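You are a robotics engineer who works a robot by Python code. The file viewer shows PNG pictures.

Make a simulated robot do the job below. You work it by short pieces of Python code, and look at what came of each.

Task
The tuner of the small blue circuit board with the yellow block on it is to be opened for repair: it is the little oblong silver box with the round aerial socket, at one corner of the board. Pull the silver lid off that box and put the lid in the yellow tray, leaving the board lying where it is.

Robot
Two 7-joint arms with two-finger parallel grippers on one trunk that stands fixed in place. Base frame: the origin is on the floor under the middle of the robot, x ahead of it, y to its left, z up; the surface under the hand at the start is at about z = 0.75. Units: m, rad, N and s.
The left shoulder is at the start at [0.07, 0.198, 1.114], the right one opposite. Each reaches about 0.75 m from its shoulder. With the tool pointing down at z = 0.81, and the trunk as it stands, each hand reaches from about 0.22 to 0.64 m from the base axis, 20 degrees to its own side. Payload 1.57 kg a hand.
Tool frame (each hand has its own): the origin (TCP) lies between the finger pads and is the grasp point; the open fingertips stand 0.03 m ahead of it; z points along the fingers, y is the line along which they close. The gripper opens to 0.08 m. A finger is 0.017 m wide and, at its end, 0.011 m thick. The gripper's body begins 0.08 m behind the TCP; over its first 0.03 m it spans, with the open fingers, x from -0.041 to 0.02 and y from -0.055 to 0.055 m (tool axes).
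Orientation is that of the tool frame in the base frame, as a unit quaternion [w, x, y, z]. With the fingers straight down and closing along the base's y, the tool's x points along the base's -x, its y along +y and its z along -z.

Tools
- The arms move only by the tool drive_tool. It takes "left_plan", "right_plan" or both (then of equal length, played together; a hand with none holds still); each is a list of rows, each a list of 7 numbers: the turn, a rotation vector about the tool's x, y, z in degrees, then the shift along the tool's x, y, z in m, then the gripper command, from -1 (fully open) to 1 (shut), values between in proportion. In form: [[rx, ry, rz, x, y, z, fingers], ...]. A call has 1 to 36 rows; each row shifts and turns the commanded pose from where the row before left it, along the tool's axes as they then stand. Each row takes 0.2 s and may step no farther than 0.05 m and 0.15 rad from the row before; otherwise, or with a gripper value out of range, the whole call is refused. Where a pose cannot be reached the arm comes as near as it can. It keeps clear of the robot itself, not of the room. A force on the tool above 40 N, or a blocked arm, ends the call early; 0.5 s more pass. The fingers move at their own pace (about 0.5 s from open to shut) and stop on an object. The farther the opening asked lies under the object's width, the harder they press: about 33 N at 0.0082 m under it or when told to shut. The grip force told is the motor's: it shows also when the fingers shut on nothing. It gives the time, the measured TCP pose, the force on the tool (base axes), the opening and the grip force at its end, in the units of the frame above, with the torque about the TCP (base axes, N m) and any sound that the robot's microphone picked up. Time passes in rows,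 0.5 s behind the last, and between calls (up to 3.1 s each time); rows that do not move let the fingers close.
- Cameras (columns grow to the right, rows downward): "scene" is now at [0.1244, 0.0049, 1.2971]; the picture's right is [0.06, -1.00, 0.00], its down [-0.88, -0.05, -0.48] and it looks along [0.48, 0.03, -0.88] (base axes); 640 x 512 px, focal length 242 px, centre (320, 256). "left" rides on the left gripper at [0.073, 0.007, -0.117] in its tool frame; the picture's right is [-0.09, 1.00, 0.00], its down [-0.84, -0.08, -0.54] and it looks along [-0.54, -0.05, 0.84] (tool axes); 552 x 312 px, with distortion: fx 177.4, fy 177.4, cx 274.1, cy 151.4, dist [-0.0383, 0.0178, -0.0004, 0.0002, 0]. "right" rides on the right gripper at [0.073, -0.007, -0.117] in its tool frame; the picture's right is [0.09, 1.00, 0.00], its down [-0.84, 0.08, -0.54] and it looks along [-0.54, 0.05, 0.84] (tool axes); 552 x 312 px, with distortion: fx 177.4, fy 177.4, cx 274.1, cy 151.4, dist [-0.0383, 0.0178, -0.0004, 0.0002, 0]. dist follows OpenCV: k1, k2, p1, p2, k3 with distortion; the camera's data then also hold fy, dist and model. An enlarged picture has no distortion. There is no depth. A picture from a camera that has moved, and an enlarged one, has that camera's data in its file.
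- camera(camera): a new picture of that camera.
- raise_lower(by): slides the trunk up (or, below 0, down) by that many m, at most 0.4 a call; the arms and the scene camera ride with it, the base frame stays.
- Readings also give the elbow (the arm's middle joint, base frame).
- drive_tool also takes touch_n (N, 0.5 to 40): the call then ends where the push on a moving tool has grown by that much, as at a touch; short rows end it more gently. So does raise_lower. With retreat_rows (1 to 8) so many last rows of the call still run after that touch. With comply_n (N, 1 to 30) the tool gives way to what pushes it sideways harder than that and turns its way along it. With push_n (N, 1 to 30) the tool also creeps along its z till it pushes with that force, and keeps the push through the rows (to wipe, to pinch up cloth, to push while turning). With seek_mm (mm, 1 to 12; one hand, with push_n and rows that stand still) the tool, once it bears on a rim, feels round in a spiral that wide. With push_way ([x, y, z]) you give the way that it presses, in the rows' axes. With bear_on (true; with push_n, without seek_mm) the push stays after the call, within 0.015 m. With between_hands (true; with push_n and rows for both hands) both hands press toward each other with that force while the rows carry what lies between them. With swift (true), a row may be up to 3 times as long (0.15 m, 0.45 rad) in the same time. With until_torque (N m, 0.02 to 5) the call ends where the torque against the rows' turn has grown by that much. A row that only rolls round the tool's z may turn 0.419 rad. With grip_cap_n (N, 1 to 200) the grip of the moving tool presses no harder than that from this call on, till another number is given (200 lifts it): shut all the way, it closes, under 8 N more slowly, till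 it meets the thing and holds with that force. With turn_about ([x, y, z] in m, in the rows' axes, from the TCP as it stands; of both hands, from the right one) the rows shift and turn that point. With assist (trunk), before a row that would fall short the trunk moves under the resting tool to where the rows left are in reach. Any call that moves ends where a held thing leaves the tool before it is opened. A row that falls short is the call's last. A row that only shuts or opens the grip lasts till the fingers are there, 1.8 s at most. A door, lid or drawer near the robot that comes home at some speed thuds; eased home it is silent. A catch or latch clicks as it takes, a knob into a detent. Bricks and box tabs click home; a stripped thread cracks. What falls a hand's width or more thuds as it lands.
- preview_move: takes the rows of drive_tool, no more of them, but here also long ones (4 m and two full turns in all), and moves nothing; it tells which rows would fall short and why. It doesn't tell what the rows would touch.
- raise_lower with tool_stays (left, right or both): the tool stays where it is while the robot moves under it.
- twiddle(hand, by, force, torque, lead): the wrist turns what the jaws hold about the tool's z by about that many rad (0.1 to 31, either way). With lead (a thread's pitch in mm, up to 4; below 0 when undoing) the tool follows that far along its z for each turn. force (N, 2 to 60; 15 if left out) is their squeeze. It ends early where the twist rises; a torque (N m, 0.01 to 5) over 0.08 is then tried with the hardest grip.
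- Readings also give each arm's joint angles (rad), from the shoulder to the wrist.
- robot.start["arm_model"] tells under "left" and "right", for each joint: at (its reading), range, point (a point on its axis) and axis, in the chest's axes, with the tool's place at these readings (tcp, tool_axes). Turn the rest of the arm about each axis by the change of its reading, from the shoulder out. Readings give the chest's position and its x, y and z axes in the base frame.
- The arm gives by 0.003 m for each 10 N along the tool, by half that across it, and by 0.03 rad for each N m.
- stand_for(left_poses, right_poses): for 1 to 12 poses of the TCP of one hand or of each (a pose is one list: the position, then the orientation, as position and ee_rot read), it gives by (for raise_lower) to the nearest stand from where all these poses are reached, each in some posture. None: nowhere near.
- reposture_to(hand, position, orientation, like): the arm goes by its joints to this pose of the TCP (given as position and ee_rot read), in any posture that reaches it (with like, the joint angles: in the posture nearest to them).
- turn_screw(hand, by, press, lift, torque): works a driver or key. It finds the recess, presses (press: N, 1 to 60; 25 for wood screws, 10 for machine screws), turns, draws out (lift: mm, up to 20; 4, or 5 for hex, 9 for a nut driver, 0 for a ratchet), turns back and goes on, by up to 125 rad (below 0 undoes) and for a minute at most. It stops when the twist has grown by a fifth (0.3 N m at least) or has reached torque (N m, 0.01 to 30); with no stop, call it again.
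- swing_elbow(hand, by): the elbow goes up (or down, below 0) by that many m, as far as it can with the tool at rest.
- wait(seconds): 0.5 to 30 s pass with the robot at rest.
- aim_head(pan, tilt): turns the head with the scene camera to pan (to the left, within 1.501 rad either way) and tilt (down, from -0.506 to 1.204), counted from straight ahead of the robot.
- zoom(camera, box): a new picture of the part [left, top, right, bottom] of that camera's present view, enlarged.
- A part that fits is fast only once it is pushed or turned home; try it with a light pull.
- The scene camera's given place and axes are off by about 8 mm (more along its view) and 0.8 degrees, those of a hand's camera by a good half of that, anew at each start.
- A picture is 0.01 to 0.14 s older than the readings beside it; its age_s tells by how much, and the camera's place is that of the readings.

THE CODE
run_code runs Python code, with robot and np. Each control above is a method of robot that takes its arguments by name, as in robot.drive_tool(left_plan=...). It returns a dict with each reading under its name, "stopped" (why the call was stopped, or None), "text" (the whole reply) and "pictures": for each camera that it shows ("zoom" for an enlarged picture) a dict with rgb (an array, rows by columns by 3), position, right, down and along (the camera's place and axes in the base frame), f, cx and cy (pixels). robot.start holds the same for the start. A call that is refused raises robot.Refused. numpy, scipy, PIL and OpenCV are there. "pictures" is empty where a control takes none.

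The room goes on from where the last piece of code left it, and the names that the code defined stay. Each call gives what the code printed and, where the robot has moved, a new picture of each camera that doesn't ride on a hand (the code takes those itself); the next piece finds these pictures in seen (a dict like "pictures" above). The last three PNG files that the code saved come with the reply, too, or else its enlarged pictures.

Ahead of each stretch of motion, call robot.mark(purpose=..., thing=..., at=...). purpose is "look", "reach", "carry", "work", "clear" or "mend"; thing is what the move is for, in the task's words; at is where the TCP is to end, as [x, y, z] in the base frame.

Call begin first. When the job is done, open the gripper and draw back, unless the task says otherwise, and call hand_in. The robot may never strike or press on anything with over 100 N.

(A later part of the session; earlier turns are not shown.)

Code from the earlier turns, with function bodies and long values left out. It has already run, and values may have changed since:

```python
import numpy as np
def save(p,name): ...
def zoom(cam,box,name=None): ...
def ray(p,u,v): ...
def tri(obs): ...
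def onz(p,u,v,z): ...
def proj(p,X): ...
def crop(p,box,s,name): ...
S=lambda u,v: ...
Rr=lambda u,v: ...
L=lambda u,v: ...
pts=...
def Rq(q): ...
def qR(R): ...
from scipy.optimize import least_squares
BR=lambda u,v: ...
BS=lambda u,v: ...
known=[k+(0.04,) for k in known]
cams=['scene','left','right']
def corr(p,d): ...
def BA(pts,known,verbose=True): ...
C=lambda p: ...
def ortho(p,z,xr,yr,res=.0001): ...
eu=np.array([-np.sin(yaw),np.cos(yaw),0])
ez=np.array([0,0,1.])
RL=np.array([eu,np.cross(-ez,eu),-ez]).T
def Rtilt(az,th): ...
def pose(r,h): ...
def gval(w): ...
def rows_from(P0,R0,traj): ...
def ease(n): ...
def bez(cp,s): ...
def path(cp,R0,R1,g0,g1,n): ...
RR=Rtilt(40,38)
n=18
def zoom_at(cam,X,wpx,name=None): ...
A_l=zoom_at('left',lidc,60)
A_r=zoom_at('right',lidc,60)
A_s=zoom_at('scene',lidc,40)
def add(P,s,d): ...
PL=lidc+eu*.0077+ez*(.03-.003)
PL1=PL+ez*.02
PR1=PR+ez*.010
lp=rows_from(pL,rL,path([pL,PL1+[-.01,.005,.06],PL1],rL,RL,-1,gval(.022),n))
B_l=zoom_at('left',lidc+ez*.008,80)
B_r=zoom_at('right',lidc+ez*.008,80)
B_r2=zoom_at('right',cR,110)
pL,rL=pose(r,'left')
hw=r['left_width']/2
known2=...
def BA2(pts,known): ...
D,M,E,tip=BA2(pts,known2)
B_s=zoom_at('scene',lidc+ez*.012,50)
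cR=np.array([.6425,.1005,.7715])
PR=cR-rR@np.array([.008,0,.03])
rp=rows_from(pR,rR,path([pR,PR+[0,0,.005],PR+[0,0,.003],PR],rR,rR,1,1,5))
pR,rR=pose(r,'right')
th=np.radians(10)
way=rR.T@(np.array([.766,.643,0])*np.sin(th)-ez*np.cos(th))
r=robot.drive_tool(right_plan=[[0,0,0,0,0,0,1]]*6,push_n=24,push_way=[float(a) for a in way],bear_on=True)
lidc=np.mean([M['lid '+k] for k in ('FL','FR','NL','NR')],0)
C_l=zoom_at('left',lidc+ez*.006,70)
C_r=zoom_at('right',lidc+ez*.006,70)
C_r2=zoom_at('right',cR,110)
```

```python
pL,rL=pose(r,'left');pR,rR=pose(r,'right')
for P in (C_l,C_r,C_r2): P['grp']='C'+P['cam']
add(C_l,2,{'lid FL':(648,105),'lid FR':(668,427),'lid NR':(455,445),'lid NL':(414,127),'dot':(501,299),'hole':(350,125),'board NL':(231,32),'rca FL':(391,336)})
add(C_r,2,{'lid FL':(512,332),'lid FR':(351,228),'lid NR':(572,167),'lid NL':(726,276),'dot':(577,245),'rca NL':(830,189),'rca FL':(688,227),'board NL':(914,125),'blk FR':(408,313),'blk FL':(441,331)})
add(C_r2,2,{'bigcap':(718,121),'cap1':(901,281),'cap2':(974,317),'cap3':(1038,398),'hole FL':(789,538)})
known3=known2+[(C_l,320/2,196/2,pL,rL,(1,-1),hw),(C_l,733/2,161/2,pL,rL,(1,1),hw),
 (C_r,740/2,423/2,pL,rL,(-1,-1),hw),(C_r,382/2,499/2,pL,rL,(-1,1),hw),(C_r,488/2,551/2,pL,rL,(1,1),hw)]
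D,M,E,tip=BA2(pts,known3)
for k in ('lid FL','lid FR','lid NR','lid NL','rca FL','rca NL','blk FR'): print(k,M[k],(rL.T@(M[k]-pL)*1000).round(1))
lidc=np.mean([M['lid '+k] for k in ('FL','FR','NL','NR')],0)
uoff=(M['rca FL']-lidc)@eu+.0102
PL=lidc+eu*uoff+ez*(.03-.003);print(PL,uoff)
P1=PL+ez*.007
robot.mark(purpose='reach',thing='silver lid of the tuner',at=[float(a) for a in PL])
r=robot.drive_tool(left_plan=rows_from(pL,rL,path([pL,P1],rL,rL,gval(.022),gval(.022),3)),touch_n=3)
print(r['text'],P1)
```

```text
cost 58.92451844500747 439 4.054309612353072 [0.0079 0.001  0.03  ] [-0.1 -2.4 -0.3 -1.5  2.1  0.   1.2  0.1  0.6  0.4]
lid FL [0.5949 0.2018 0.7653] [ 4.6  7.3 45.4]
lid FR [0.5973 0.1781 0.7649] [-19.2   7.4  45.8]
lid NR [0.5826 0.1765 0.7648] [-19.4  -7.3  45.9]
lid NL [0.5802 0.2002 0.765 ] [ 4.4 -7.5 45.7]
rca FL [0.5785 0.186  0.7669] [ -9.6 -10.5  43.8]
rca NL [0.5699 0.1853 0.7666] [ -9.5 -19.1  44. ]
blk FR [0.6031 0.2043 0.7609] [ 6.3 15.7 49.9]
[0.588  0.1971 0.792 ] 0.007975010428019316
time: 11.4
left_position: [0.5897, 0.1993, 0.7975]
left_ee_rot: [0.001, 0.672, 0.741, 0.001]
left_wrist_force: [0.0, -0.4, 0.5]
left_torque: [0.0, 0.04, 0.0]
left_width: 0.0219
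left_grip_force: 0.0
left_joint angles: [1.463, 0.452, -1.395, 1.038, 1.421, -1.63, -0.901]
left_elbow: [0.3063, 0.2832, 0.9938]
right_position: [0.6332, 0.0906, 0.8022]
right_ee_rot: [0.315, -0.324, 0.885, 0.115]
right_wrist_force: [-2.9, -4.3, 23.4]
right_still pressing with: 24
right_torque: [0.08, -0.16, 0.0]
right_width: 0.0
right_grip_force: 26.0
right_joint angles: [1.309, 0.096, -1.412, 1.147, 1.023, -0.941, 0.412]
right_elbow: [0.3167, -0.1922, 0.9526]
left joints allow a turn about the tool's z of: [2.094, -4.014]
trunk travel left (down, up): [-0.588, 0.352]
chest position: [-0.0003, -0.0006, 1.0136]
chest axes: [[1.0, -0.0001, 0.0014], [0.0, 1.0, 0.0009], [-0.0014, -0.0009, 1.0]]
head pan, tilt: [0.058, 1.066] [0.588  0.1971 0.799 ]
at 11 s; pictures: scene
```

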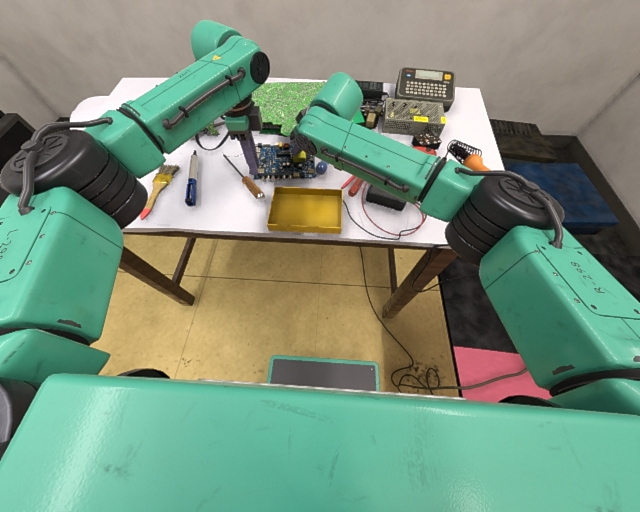

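```python
pL,rL=pose(r,'left');pR,rR=pose(r,'right')
D_l=zoom_at('left',lidc+ez*.002,70);D_r=zoom_at('right',lidc+eu*.005,70);D_s=zoom_at('scene',lidc,40)
crop(D_l,(0,0,552,315),2,'a.png');crop(D_r,(0,0,552,315),2,'b.png');crop(D_s,(0,0,640,512),2,'c.png')
for P,g in ((D_l,'Cleft'),(D_r,'Cright')):
    q=corr(P,D[P['cam']]+E[g])
    print({k:(proj(q,M[k])*2).round(0).tolist() for k in ('lid FL','lid FR','lid NR','lid NL','dot','rca FL')})
    print([(s,(proj(q,pL+rL@[s[0]*tip[0],s[1]*(hw+tip[1]),tip[2]])*2).round(0).tolist()) for s in ((1,-1),(1,1),(-1,-1),(-1,1))])
```

```text
{'lid FL': [655.0, 130.0], 'lid FR': [683.0, 460.0], 'lid NR': [454.0, 478.0], 'lid NL': [408.0, 149.0], 'dot': [504.0, 331.0], 'rca FL': [384.0, 369.0]}
[((1, -1), [351.0, 79.0]), ((1, 1), [764.0, 46.0]), ((-1, -1), [385.0, 314.0]), ((-1, 1), [777.0, 284.0])]
{'lid FL': [486.0, 384.0], 'lid FR': [322.0, 283.0], 'lid NR': [539.0, 218.0], 'lid NL': [696.0, 326.0], 'dot': [549.0, 297.0], 'rca FL': [659.0, 279.0]}
[((1, -1), [774.0, 375.0]), ((1, 1), [438.0, 453.0]), ((-1, -1), [677.0, 309.0]), ((-1, 1), [335.0, 397.0])]
at 11 s; pictures: a.png, b.png, c.png
```

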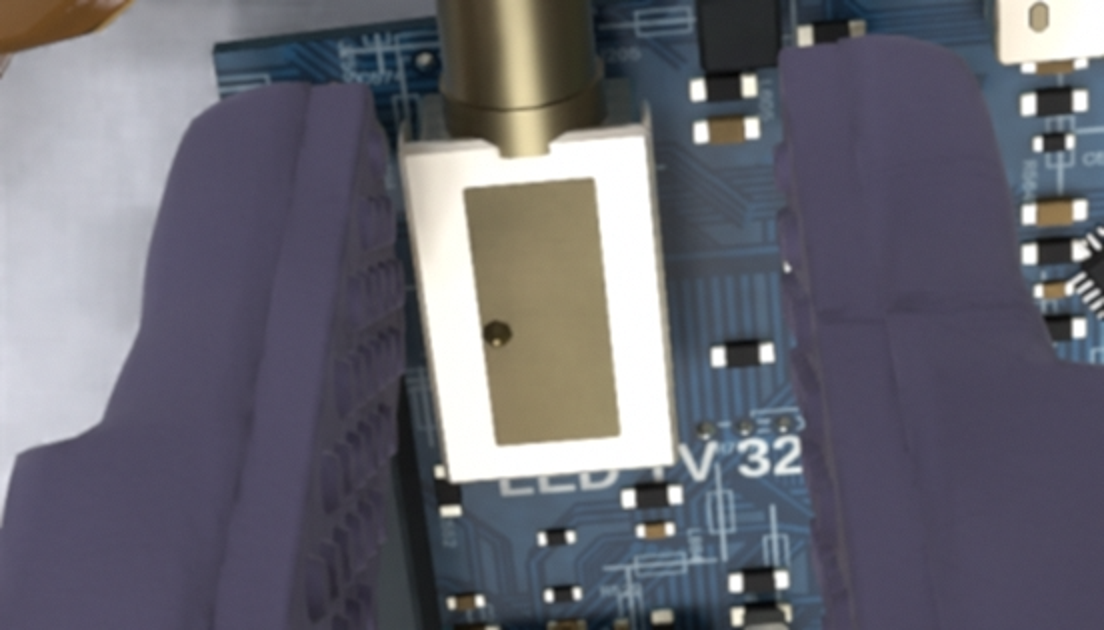

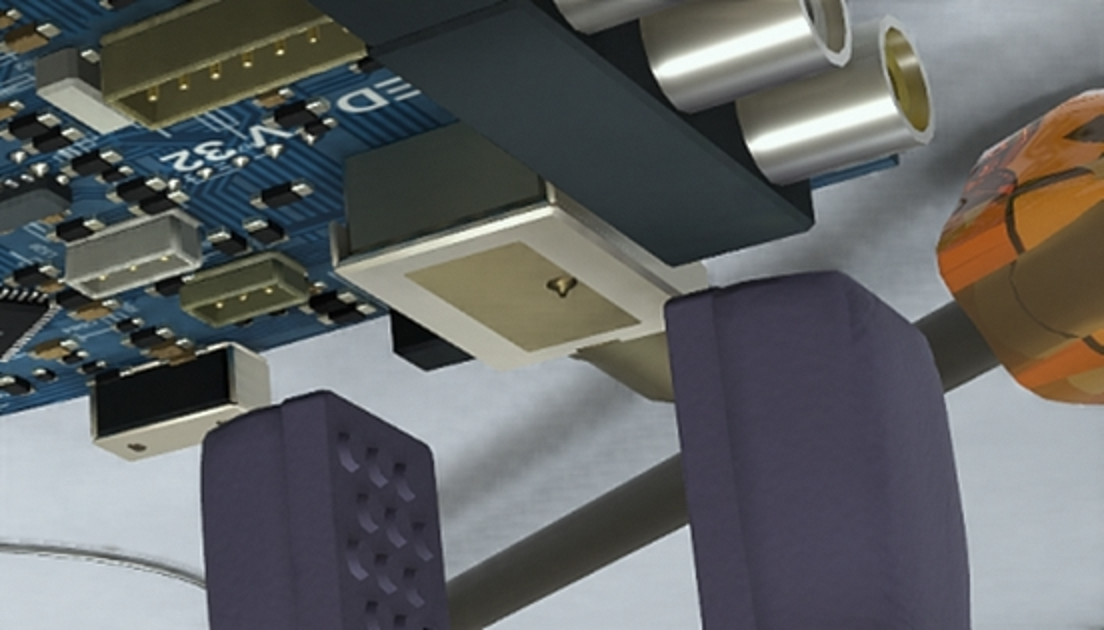

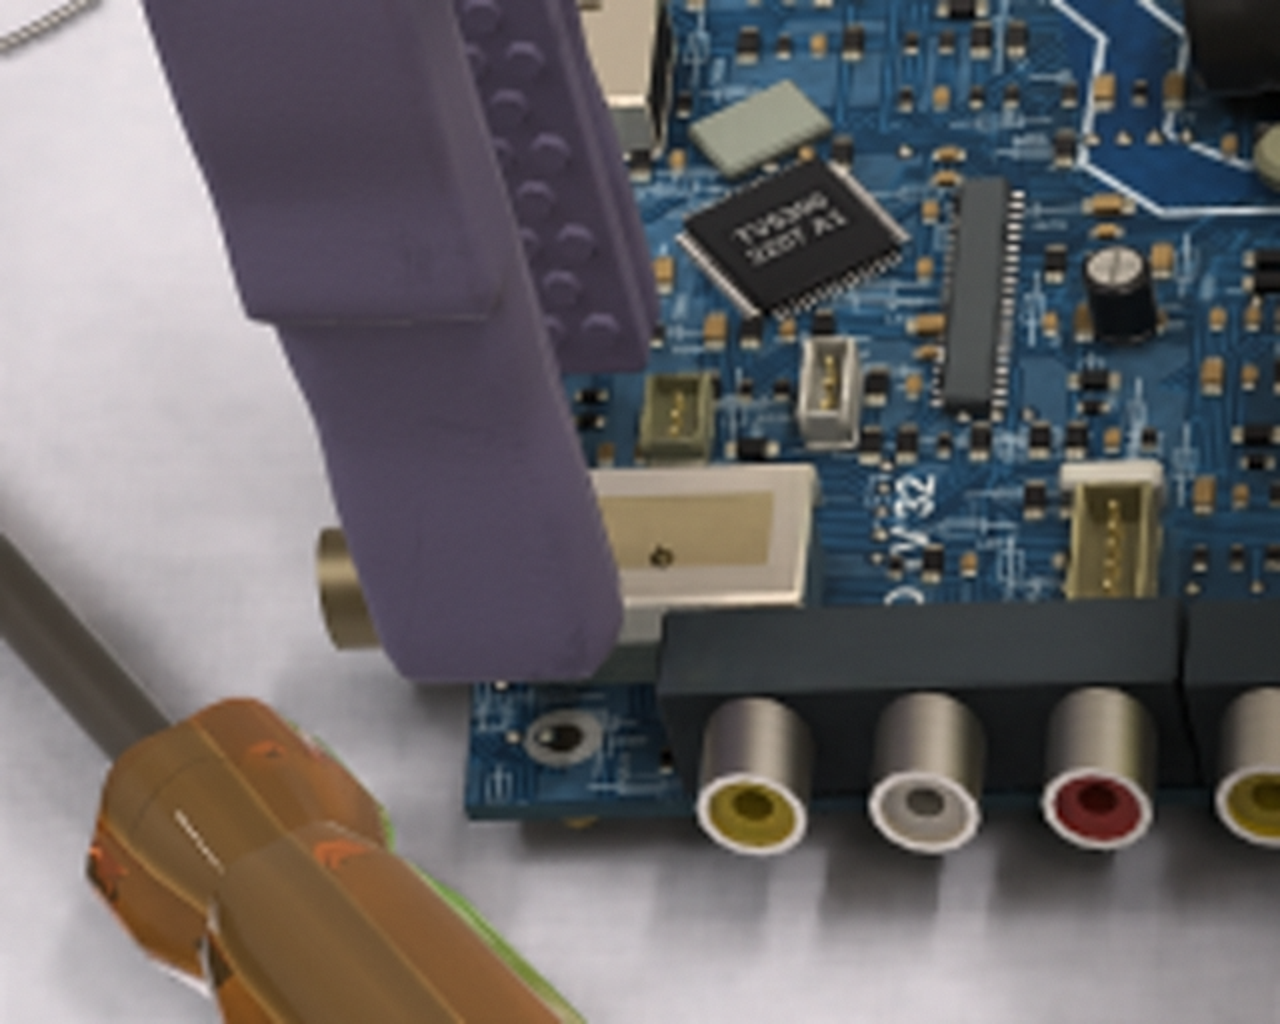

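```python
def pnp(P,obs,s=2):
    d0=D[P['cam']]
    def res(e):
        q=corr(P,d0+e);r=list(e[:3]/.001)+list(e[3:]/.003)
        for k,uv in obs.items():
            r+=list((proj(q,M[k])-np.array(uv)/s)/P['f']*np.linalg.norm(M[k]-P['position'])/.00015)
        return r
    o=least_squares(res,np.zeros(6),x_scale=1e-3);return corr(P,d0+o.x)
def fit_tool(obs,p0,R0,hw,s=2):
    def res(t):
        r=[]
        for q,(sx,sy),uv in obs:
            X=p0+t+R0@[sx*tip[0],sy*(hw+tip[1]),tip[2]]
            r+=list((proj(q,X)-np.array(uv)/s)/q['f']*np.linalg.norm(X-q['position'])*1000)
        return r
    o=least_squares(res,np.zeros(3),x_scale=1e-3);print('res mm',o.fun.round(2));return p0+o.x
ql=pnp(D_l,{'lid FL':(651,133),'lid FR':(677,464),'lid NR':(448,482),'lid NL':(401,156),'dot':(497,333),'board NL':(213,48)})
qr=pnp(D_r,{'lid FL':(497,373),'lid FR':(335,269),'lid NR':(556,207),'dot':(562,286),'rca FL':(673,266),'rca NL':(814,227),'board NL':(899,163),'blk FR':(393,352)})
qs=pnp(D_s,{'lid FR':(814,464),'lid NR':(804,602),'dot':(662,557),'hole':(563,738),'rca FL':(667,613),'rca NL':(658,699),'board NL':(467,807)})
pt=fit_tool([(ql,(1,-1),(367,83)),(ql,(1,1),(780,49)),(qr,(-1,-1),(664,301)),(qr,(-1,1),(327,390)),(qr,(1,1),(430,443)),(qs,(-1,1),(645,370))],pL,rL,hw)
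print(pt,pt-pL,PL-pt)
```

```text
res mm [ 0.16  0.06  0.2   0.16  0.2   0.03 -0.06 -0.11 -0.06  0.21 -0.14  0.32]
[0.5912 0.1992 0.7975] [ 0.0015 -0.0001 -0.    ] [-0.0032 -0.002  -0.0055]
at 11 s; pictures: none, as the robot has not moved
```

```python
dl=np.array([-.0029,-.0017,-.0055])
r=robot.drive_tool(left_plan=rows_from(pL,rL,path([pL,pL+dl*[1,1,.3],pL+dl],rL,rL,gval(.022),gval(.022),3)),touch_n=3)
print(r['text'],pL+dl)
pL,rL=pose(r,'left');pR,rR=pose(r,'right')
E_l=zoom_at('left',lidc+eu*.003,70);E_r=zoom_at('right',lidc+eu*.005,70);E_s=zoom_at('scene',lidc,40)
crop(E_l,(0,0,552,315),2,'a.png');crop(E_r,(0,0,552,315),2,'b.png');crop(E_s,(0,0,640,512),2,'c.png')
```

```text
time: 12.5
left_position: [0.5897, 0.1949, 0.791]
left_ee_rot: [0.001, 0.673, 0.74, 0.001]
left_wrist_force: [0.4, 0.5, -0.7]
left_torque: [-0.04, -0.01, 0.0]
left_width: 0.0219
left_grip_force: 0.1
left_joint angles: [1.449, 0.459, -1.395, 1.063, 1.415, -1.62, -0.887]
left_elbow: [0.3061, 0.2859, 0.9903]
right_position: [0.6332, 0.0907, 0.8022]
right_ee_rot: [0.315, -0.324, 0.885, 0.115]
right_wrist_force: [-3.4, -3.4, 22.8]
right_still pressing with: 24
right_torque: [0.06, -0.07, -0.01]
right_width: 0.0
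right_grip_force: 25.7
right_joint angles: [1.309, 0.096, -1.412, 1.147, 1.025, -0.941, 0.41]
right_elbow: [0.3167, -0.1922, 0.9526]
left joints allow a turn about the tool's z of: [2.094, -3.84]
trunk travel left (down, up): [-0.588, 0.352]
chest position: [-0.0004, -0.0006, 1.0136]
chest axes: [[1.0, 0.0, 0.0014], [0.0, 1.0, 0.0009], [-0.0014, -0.0009, 1.0]]
head pan, tilt: [0.058, 1.066] [0.5868 0.1976 0.792 ]
at 13 s; pictures: scene, a.png, b.png, c.png
```

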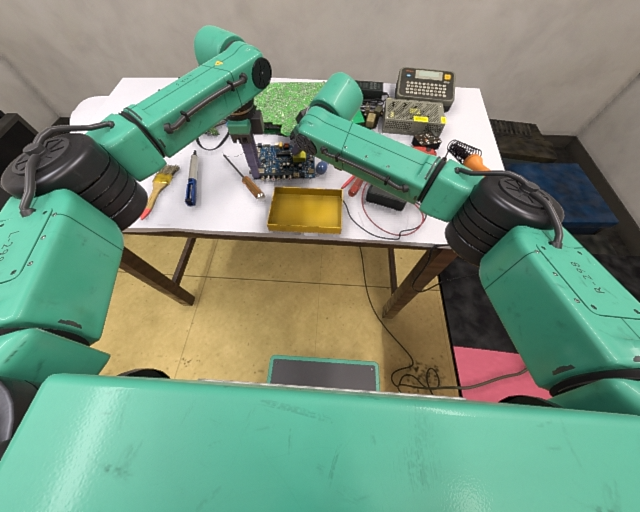

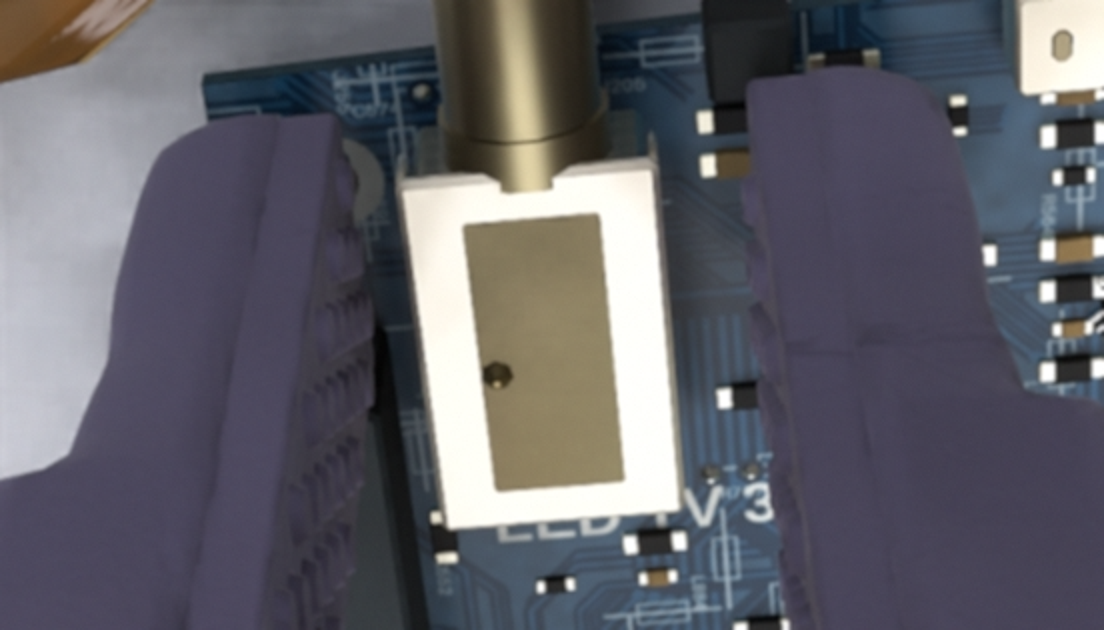

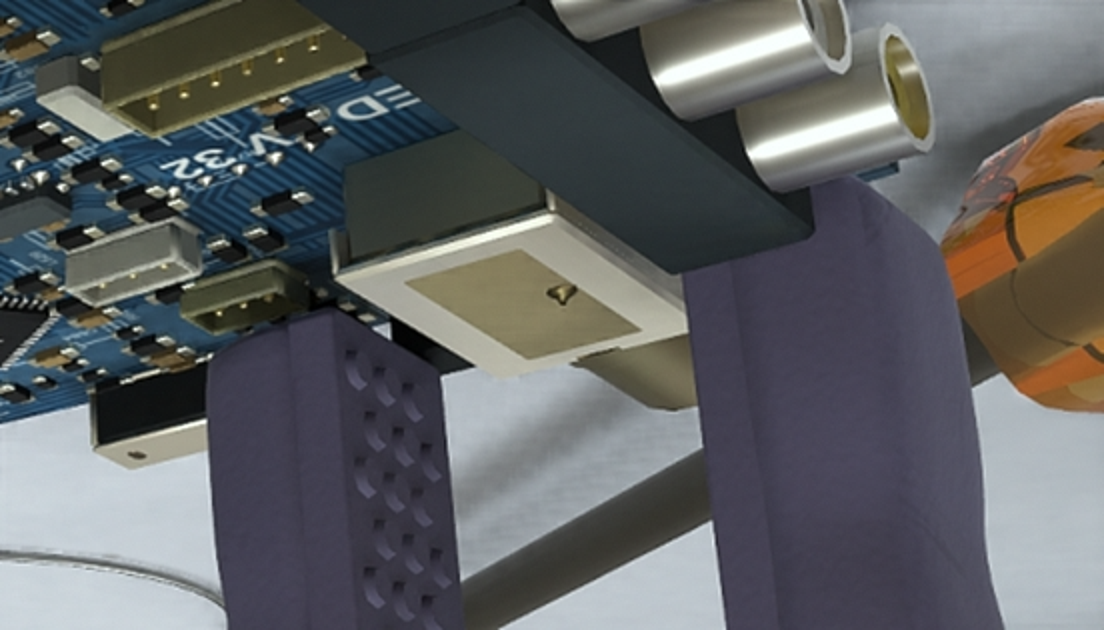

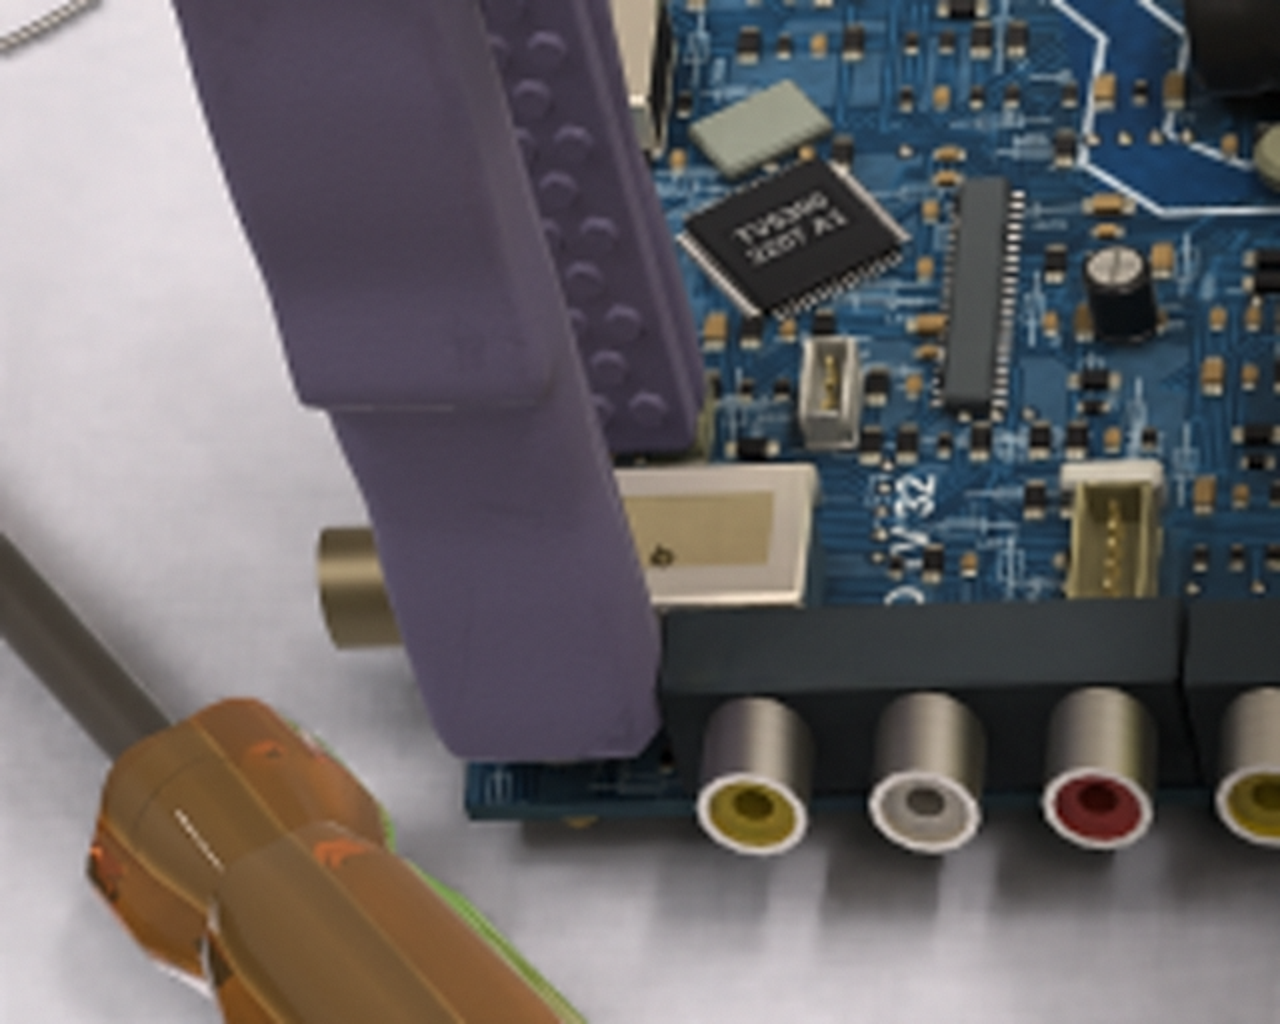

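```python
ql=pnp(E_l,{'lid FL':(657,167),'lid FR':(684,511),'lid NR':(447,529),'lid NL':(398,191),'dot':(497,375),'board NL':(202,78)})
qr=pnp(E_r,{'lid FL':(497,380),'lid FR':(335,277),'lid NR':(556,215),'dot':(562,294),'rca FL':(673,274),'rca NL':(814,235),'board NL':(899,171)})
qs=pnp(E_s,{'lid FR':(814,464),'lid NR':(804,602),'dot':(662,557),'rca FL':(667,613),'rca NL':(658,699),'board NL':(467,807)})
pt=fit_tool([(ql,(1,-1),(335,114)),(ql,(1,1),(748,81)),(qr,(-1,1),(334,307)),(qr,(1,1),(439,368)),(qs,(-1,1),(694,449))],pL,rL,hw)
print(pt,pt-pL,PL-pt)
for k in ('lid FL','lid FR','lid NR','lid NL','rca FL','rca NL','blk FR'): print(k,(rL.T@(M[k]-pt)*1000).round(1))
```

```text
res mm [ 0.09  0.14  0.12  0.21  0.07 -0.01 -0.11  0.01 -0.33  0.27]
[0.589  0.1964 0.7918] [-0.0007  0.0015  0.0008] [-0.0011  0.0008  0.0002]
lid FL [ 4.9  6.3 26.4]
lid FR [-18.9   6.4  26.9]
lid NR [-19.1  -8.4  27. ]
lid NL [ 4.7 -8.5 26.8]
rca FL [ -9.3 -11.6  24.9]
rca NL [ -9.2 -20.1  25.1]
blk FR [ 6.6 14.7 30.9]
at 13 s; pictures: none, as the robot has not moved
```

```python
robot.mark(purpose='reach',thing='silver lid of the tuner',at=[float(a) for a in PL])
r=robot.drive_tool(left_plan=[[0,0,0,.0004,-.0007,0,1],[0,0,0,0,0,0,1],[0,0,0,0,0,0,1],[0,0,0,0,0,0,1]],grip_cap_n=20)
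print(r['text'])
def views(X,w=70):
    a=zoom_at('left',X,w);b=zoom_at('right',X,w);c=zoom_at('scene',X,int(w*.6))
    crop(a,(0,0,552,315),2,'a.png');crop(b,(0,0,552,315),2,'b.png');crop(c,(0,0,640,512),2,'c.png');return a,b,c
F_=views(lidc+eu*.003)
```

```text
time: 13.9
left_position: [0.5887, 0.198, 0.7917]
left_ee_rot: [0.0, 0.672, 0.741, 0.0]
left_wrist_force: [0.2, 1.2, -0.7]
left_mean force: [0.8, 0.64, 0.02]
left_torque: [0.04, -0.03, 0.0]
left_width: 0.0143
left_grip_force: 17.4
left_joint angles: [1.449, 0.461, -1.395, 1.066, 1.414, -1.623, -0.885]
left_elbow: [0.3061, 0.2859, 0.9903]
right_position: [0.6332, 0.0907, 0.8022]
right_ee_rot: [0.315, -0.323, 0.885, 0.114]
right_wrist_force: [-3.5, -4.8, 22.6]
right_mean force: [-3.33, -4.48, 22.95]
right_still pressing with: 24
right_torque: [0.05, -0.08, -0.01]
right_width: 0.0
right_grip_force: 25.6
right_joint angles: [1.309, 0.096, -1.412, 1.147, 1.023, -0.942, 0.412]
right_elbow: [0.3167, -0.1922, 0.9526]
left joints allow a turn about the tool's z of: [2.094, -3.84]
trunk travel left (down, up): [-0.588, 0.352]
chest position: [-0.0004, -0.0004, 1.0136]
chest axes: [[1.0, 0.0001, 0.0014], [-0.0001, 1.0, 0.0007], [-0.0014, -0.0007, 1.0]]
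head pan, tilt: [0.058, 1.066]
at 14 s; pictures: scene, a.png, b.png, c.png
```

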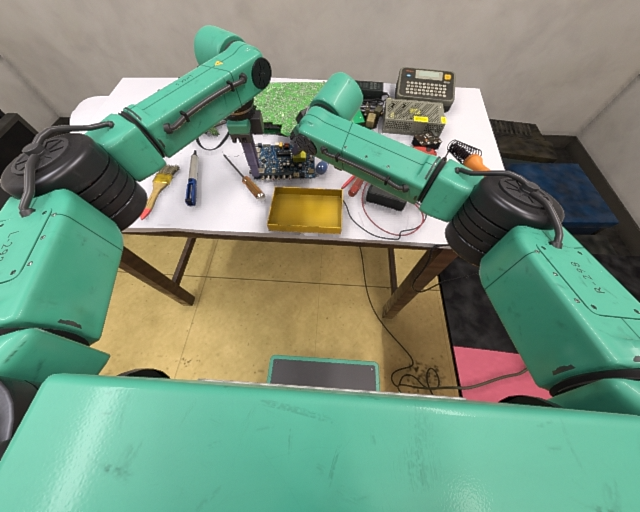

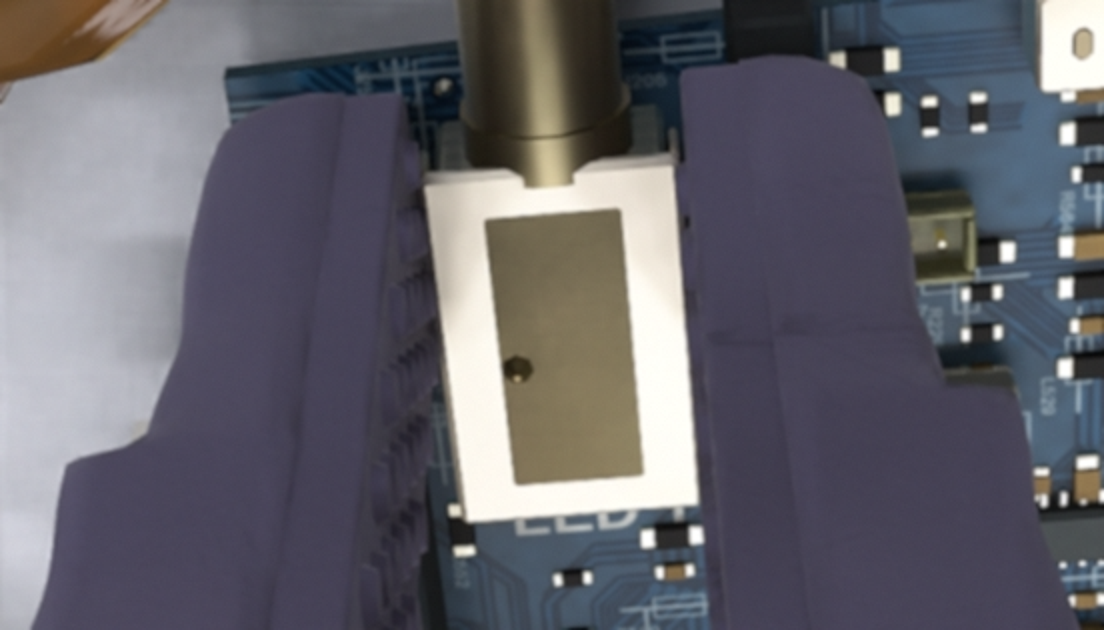

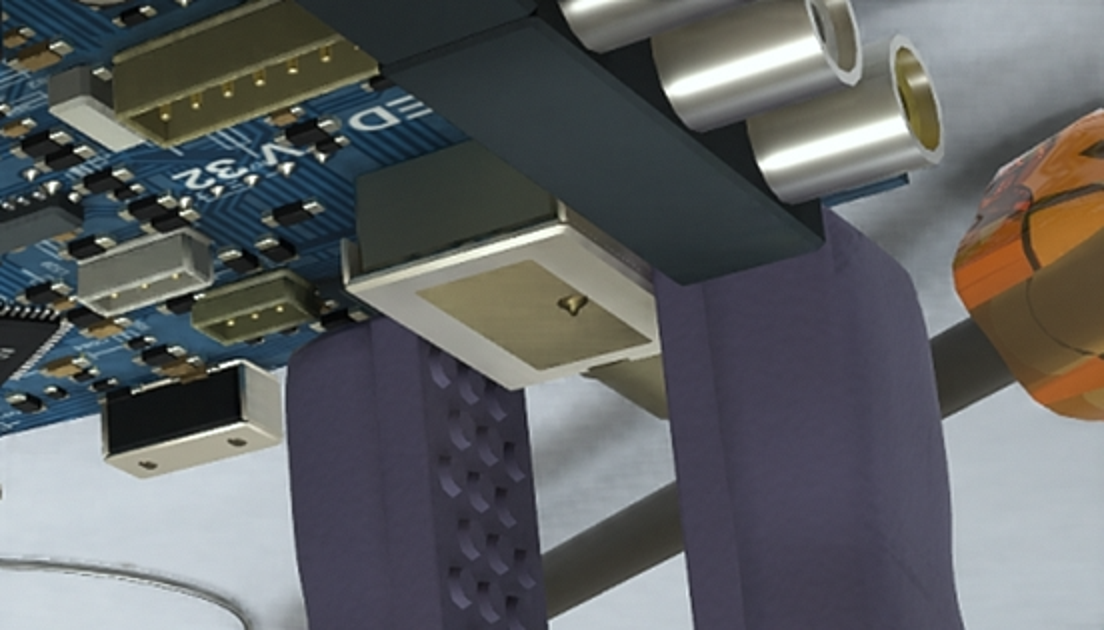

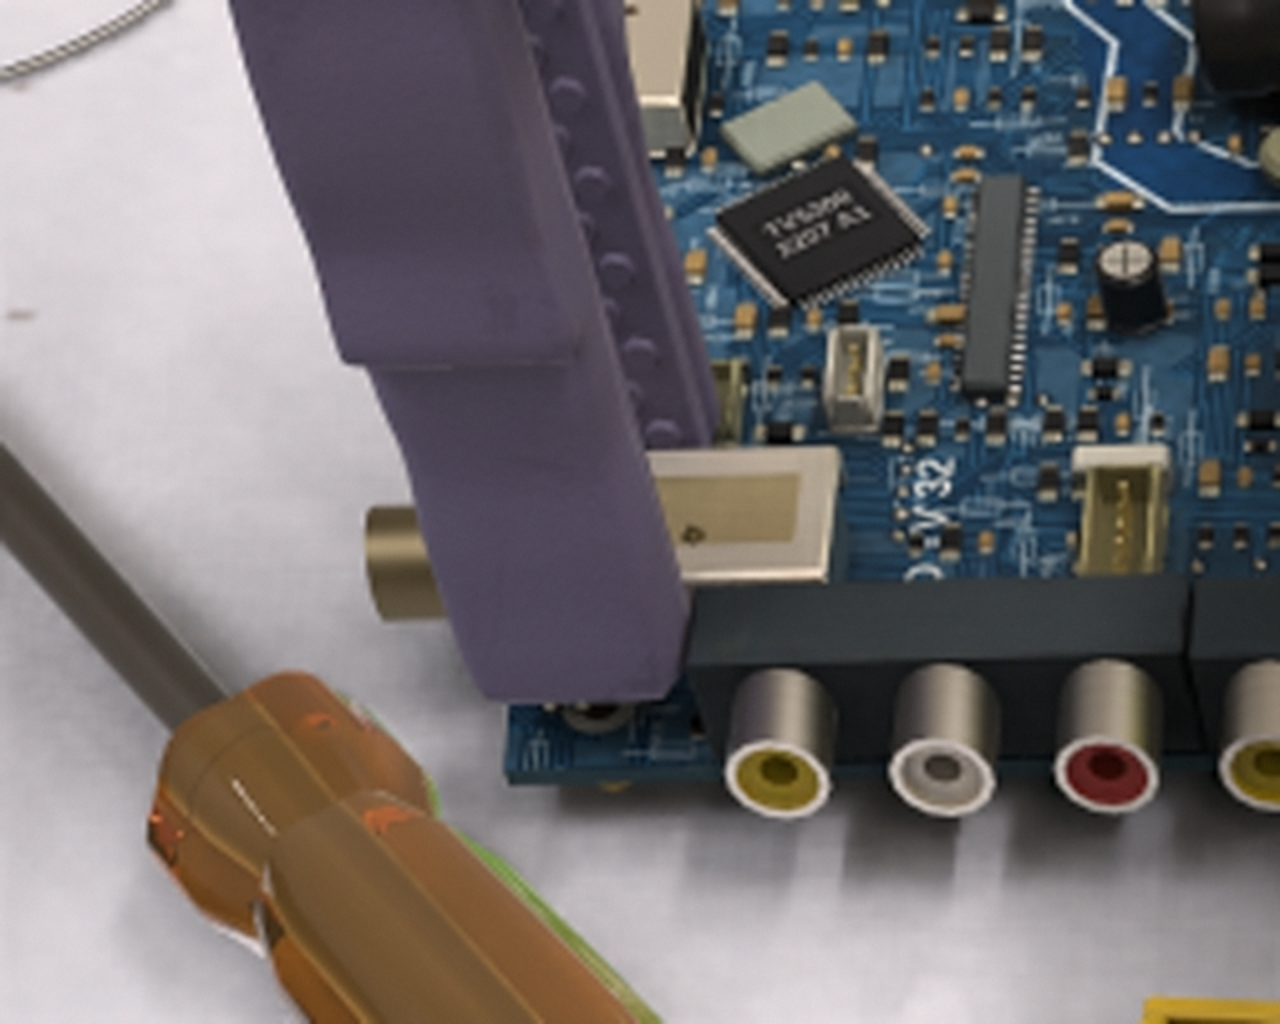

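```python
robot.mark(purpose='work',thing='silver lid of the tuner (pull it off)',at=[float(a) for a in PL+ez*.008])
r=robot.drive_tool(left_plan=[[0,0,0,0,0,-.001,1]]*8)
print(r['text'])
G_=views(lidc+eu*.003+ez*.003)
```

```text
time: 15.7
left_position: [0.5882, 0.1967, 0.7984]
left_ee_rot: [0.0, 0.672, 0.741, 0.0]
left_wrist_force: [0.3, 0.4, -0.2]
left_torque: [0.01, 0.03, 0.01]
left_width: 0.0143
left_grip_force: 18.1
left_joint angles: [1.459, 0.463, -1.388, 1.068, 1.419, -1.639, -0.883]
left_elbow: [0.3021, 0.2853, 0.9935]
right_position: [0.6332, 0.0907, 0.8022]
right_ee_rot: [0.315, -0.324, 0.885, 0.115]
right_wrist_force: [-2.7, -3.6, 23.0]
right_still pressing with: 24
right_torque: [0.05, -0.13, -0.03]
right_width: 0.0
right_grip_force: 25.8
right_joint angles: [1.309, 0.096, -1.412, 1.145, 1.023, -0.941, 0.412]
right_elbow: [0.3167, -0.1922, 0.9526]
left joints allow a turn about the tool's z of: [2.094, -3.84]
trunk travel left (down, up): [-0.588, 0.352]
chest position: [-0.0004, -0.0006, 1.0136]
chest axes: [[1.0, 0.0, 0.0014], [0.0, 1.0, 0.0009], [-0.0014, -0.0009, 1.0]]
head pan, tilt: [0.058, 1.066]
heard: pop
at 16 s; pictures: scene, a.png, b.png, c.png
```

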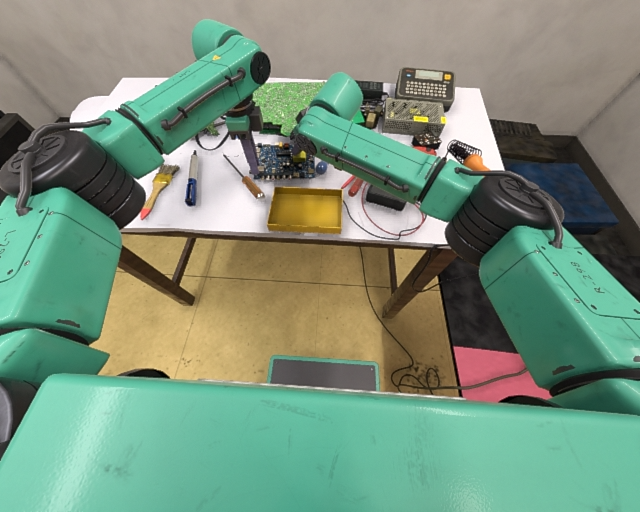

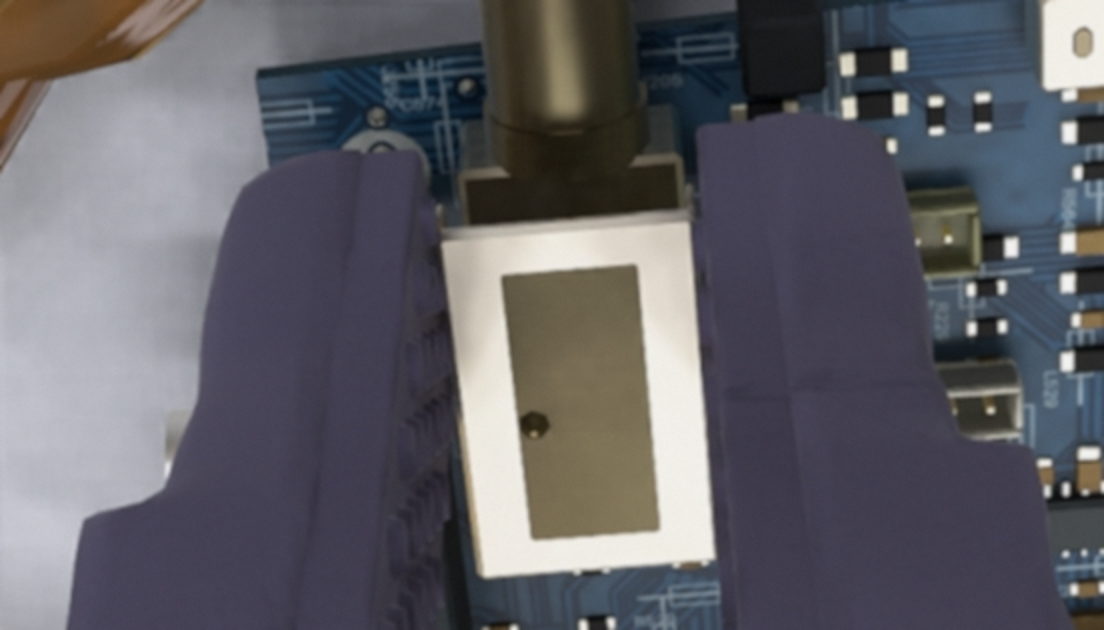

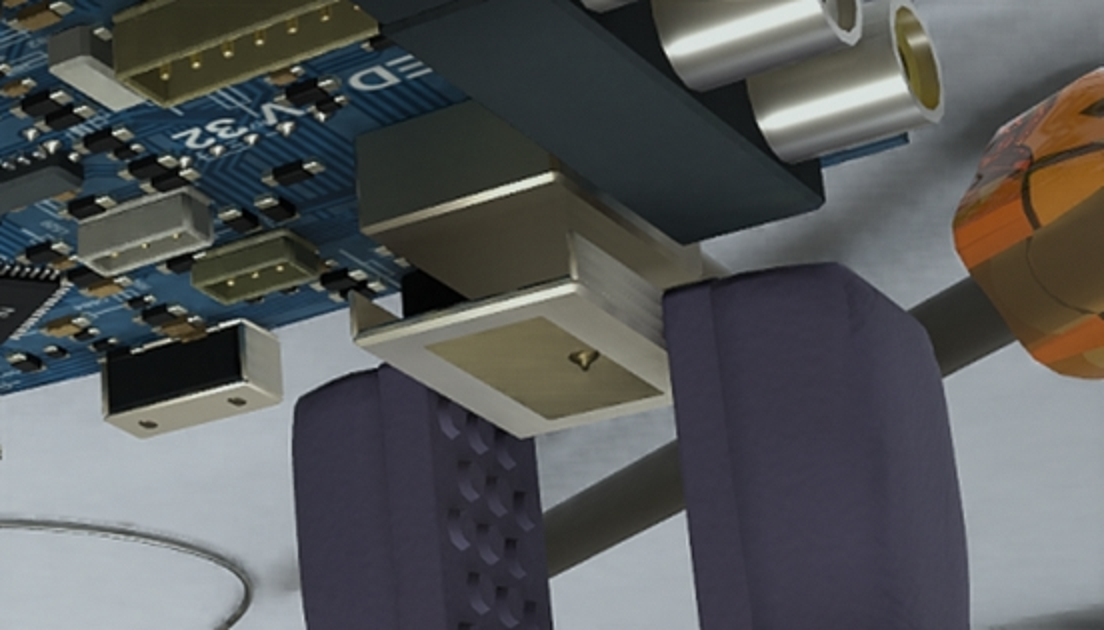

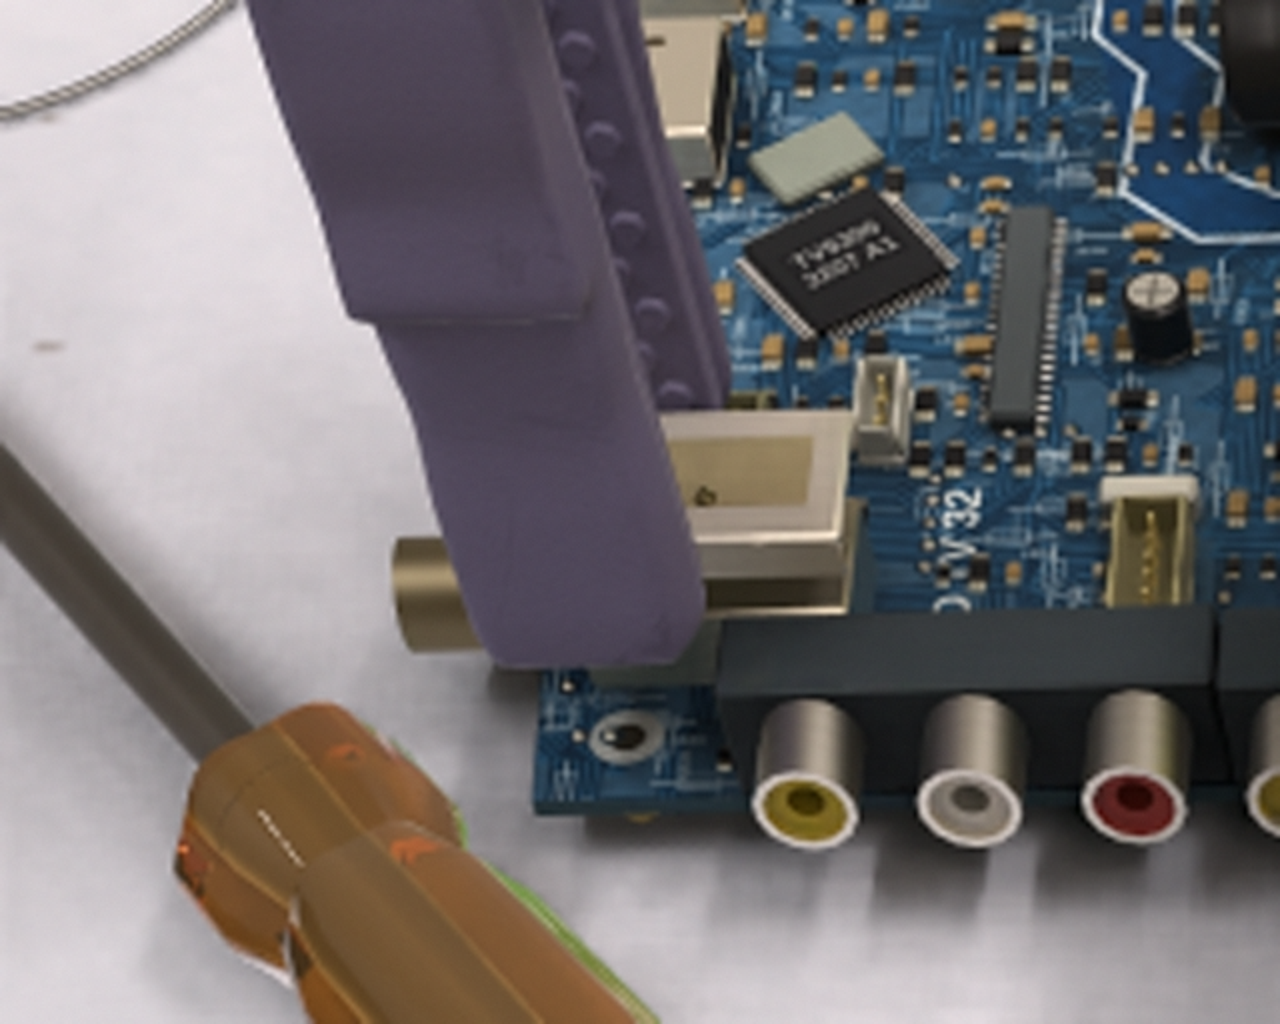

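```python
pL,rL=pose(r,'left');pR,rR=pose(r,'right')
T1=np.array([.476,.085,.791]);RE=np.array([.53,-.13,.89]);rE=Rtilt(15,22)
n=18
lt=path([pL,pL+[0,0,.06],pL+[-.03,0,.075],T1+[0,0,.085],T1+[0,0,.05],T1],rL,rL,1,1,n)
rt=path([pR,pR+[-.012,-.012,.05],RE+[.02,.04,0],RE],rR,rE,1,1,n-4)
rt+= [rt[-1]]*4
rt=[(p,R,1 if i<5 else max(-1,1-(i-4)*.4)) for i,(p,R,g) in enumerate(rt)]
for a,b in zip(lt,rt): print(a[0],b[0],round(np.linalg.norm((a[0]-.1*a[1][:,2])-(b[0]-.1*b[1][:,2])),3),round(np.linalg.norm((a[0]-.21*a[1][:,2])-(b[0]-.21*b[1][:,2])),3))
lp=rows_from(pL,rL,lt);rp=rows_from(pR,rR,rt)
pv=robot.preview_move(left_plan=lp,right_plan=rp)['text'];print(pv)
if pv.strip()=='every row is in reach':
    robot.mark(purpose='carry',thing='silver lid, to the yellow tray',at=[.476,.085,.783])
    r=robot.drive_tool(left_plan=lp,right_plan=rp);print(r['text'])
    pL,rL=pose(r,'left')
    H_=views(pL-ez*.033-eu*.006,100)
```

```text
[0.5882 0.1967 0.8007] [0.6327 0.0902 0.8041] 0.148 0.204
[0.5879 0.1967 0.807 ] [0.631  0.0878 0.8095] 0.149 0.204
[0.5868 0.1964 0.8166] [0.6273 0.0815 0.8181] 0.153 0.206
[0.5839 0.1952 0.8278] [0.6209 0.0692 0.829 ] 0.162 0.212
[0.5781 0.1919 0.8392] [0.6113 0.0493 0.8411] 0.176 0.222
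[0.5687 0.1851 0.8493] [0.5989 0.0224 0.8535] 0.192 0.234
[0.5556 0.174  0.857 ] [ 0.5846 -0.0091  0.8648] 0.209 0.245
[0.5397 0.1587 0.8614] [ 0.5701 -0.0418  0.8744] 0.222 0.253
[0.5227 0.1409 0.8619] [ 0.5568 -0.0716  0.8815] 0.231 0.256
[0.5069 0.123  0.8584] [ 0.546  -0.0956  0.8862] 0.235 0.255
[0.494  0.1077 0.8514] [ 0.5382 -0.1127  0.8887] 0.235 0.251
[0.485  0.0966 0.8414] [ 0.5333 -0.1231  0.8897] 0.235 0.247
[0.4796 0.0898 0.8298] [ 0.5308 -0.1284  0.89  ] 0.235 0.245
[0.4771 0.0865 0.8179] [ 0.53 -0.13  0.89] 0.236 0.245
[0.4762 0.0853 0.807 ] [ 0.53 -0.13  0.89] 0.238 0.246
[0.476  0.085  0.7984] [ 0.53 -0.13  0.89] 0.241 0.248
[0.476  0.085  0.7929] [ 0.53 -0.13  0.89] 0.243 0.25
[0.476 0.085 0.791] [ 0.53 -0.13  0.89] 0.243 0.251
every row is in reach
time: 20.2
left_position: [0.4756, 0.0853, 0.7917]
left_ee_rot: [-0.002, 0.672, 0.74, 0.0]
left_wrist_force: [0.7, -0.2, 0.4]
left_torque: [-0.02, -0.02, 0.01]
left_width: 0.0143
left_grip_force: 17.1
left_joint angles: [1.386, 0.6, -1.391, 1.808, 1.438, -1.679, -0.286]
left_elbow: [0.2893, 0.318, 0.9792]
right_position: [0.5299, -0.1261, 0.878]
right_ee_rot: [0.183, -0.128, 0.974, 0.02]
right_wrist_force: [0.3, 0.1, -0.9]
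right_torque: [0.0, 0.03, -0.01]
right_width: 0.0799
right_grip_force: 0.0
right_joint angles: [1.386, 0.778, -1.206, 1.946, 1.241, -1.599, 0.836]
right_elbow: [0.264, -0.354, 0.9884]
left joints allow a turn about the tool's z of: [2.618, -3.316]
right joints allow a turn about the tool's z of: [2.443, -3.84]
trunk travel left (down, up): [-0.588, 0.352]
chest position: [0.0037, -0.0005, 1.0128]
chest axes: [[1.0, 0.0, -0.003], [0.0, 1.0, 0.0002], [0.003, -0.0002, 1.0]]
head pan, tilt: [0.058, 1.066]
at 20 s; pictures: scene, a.png, b.png, c.png
```

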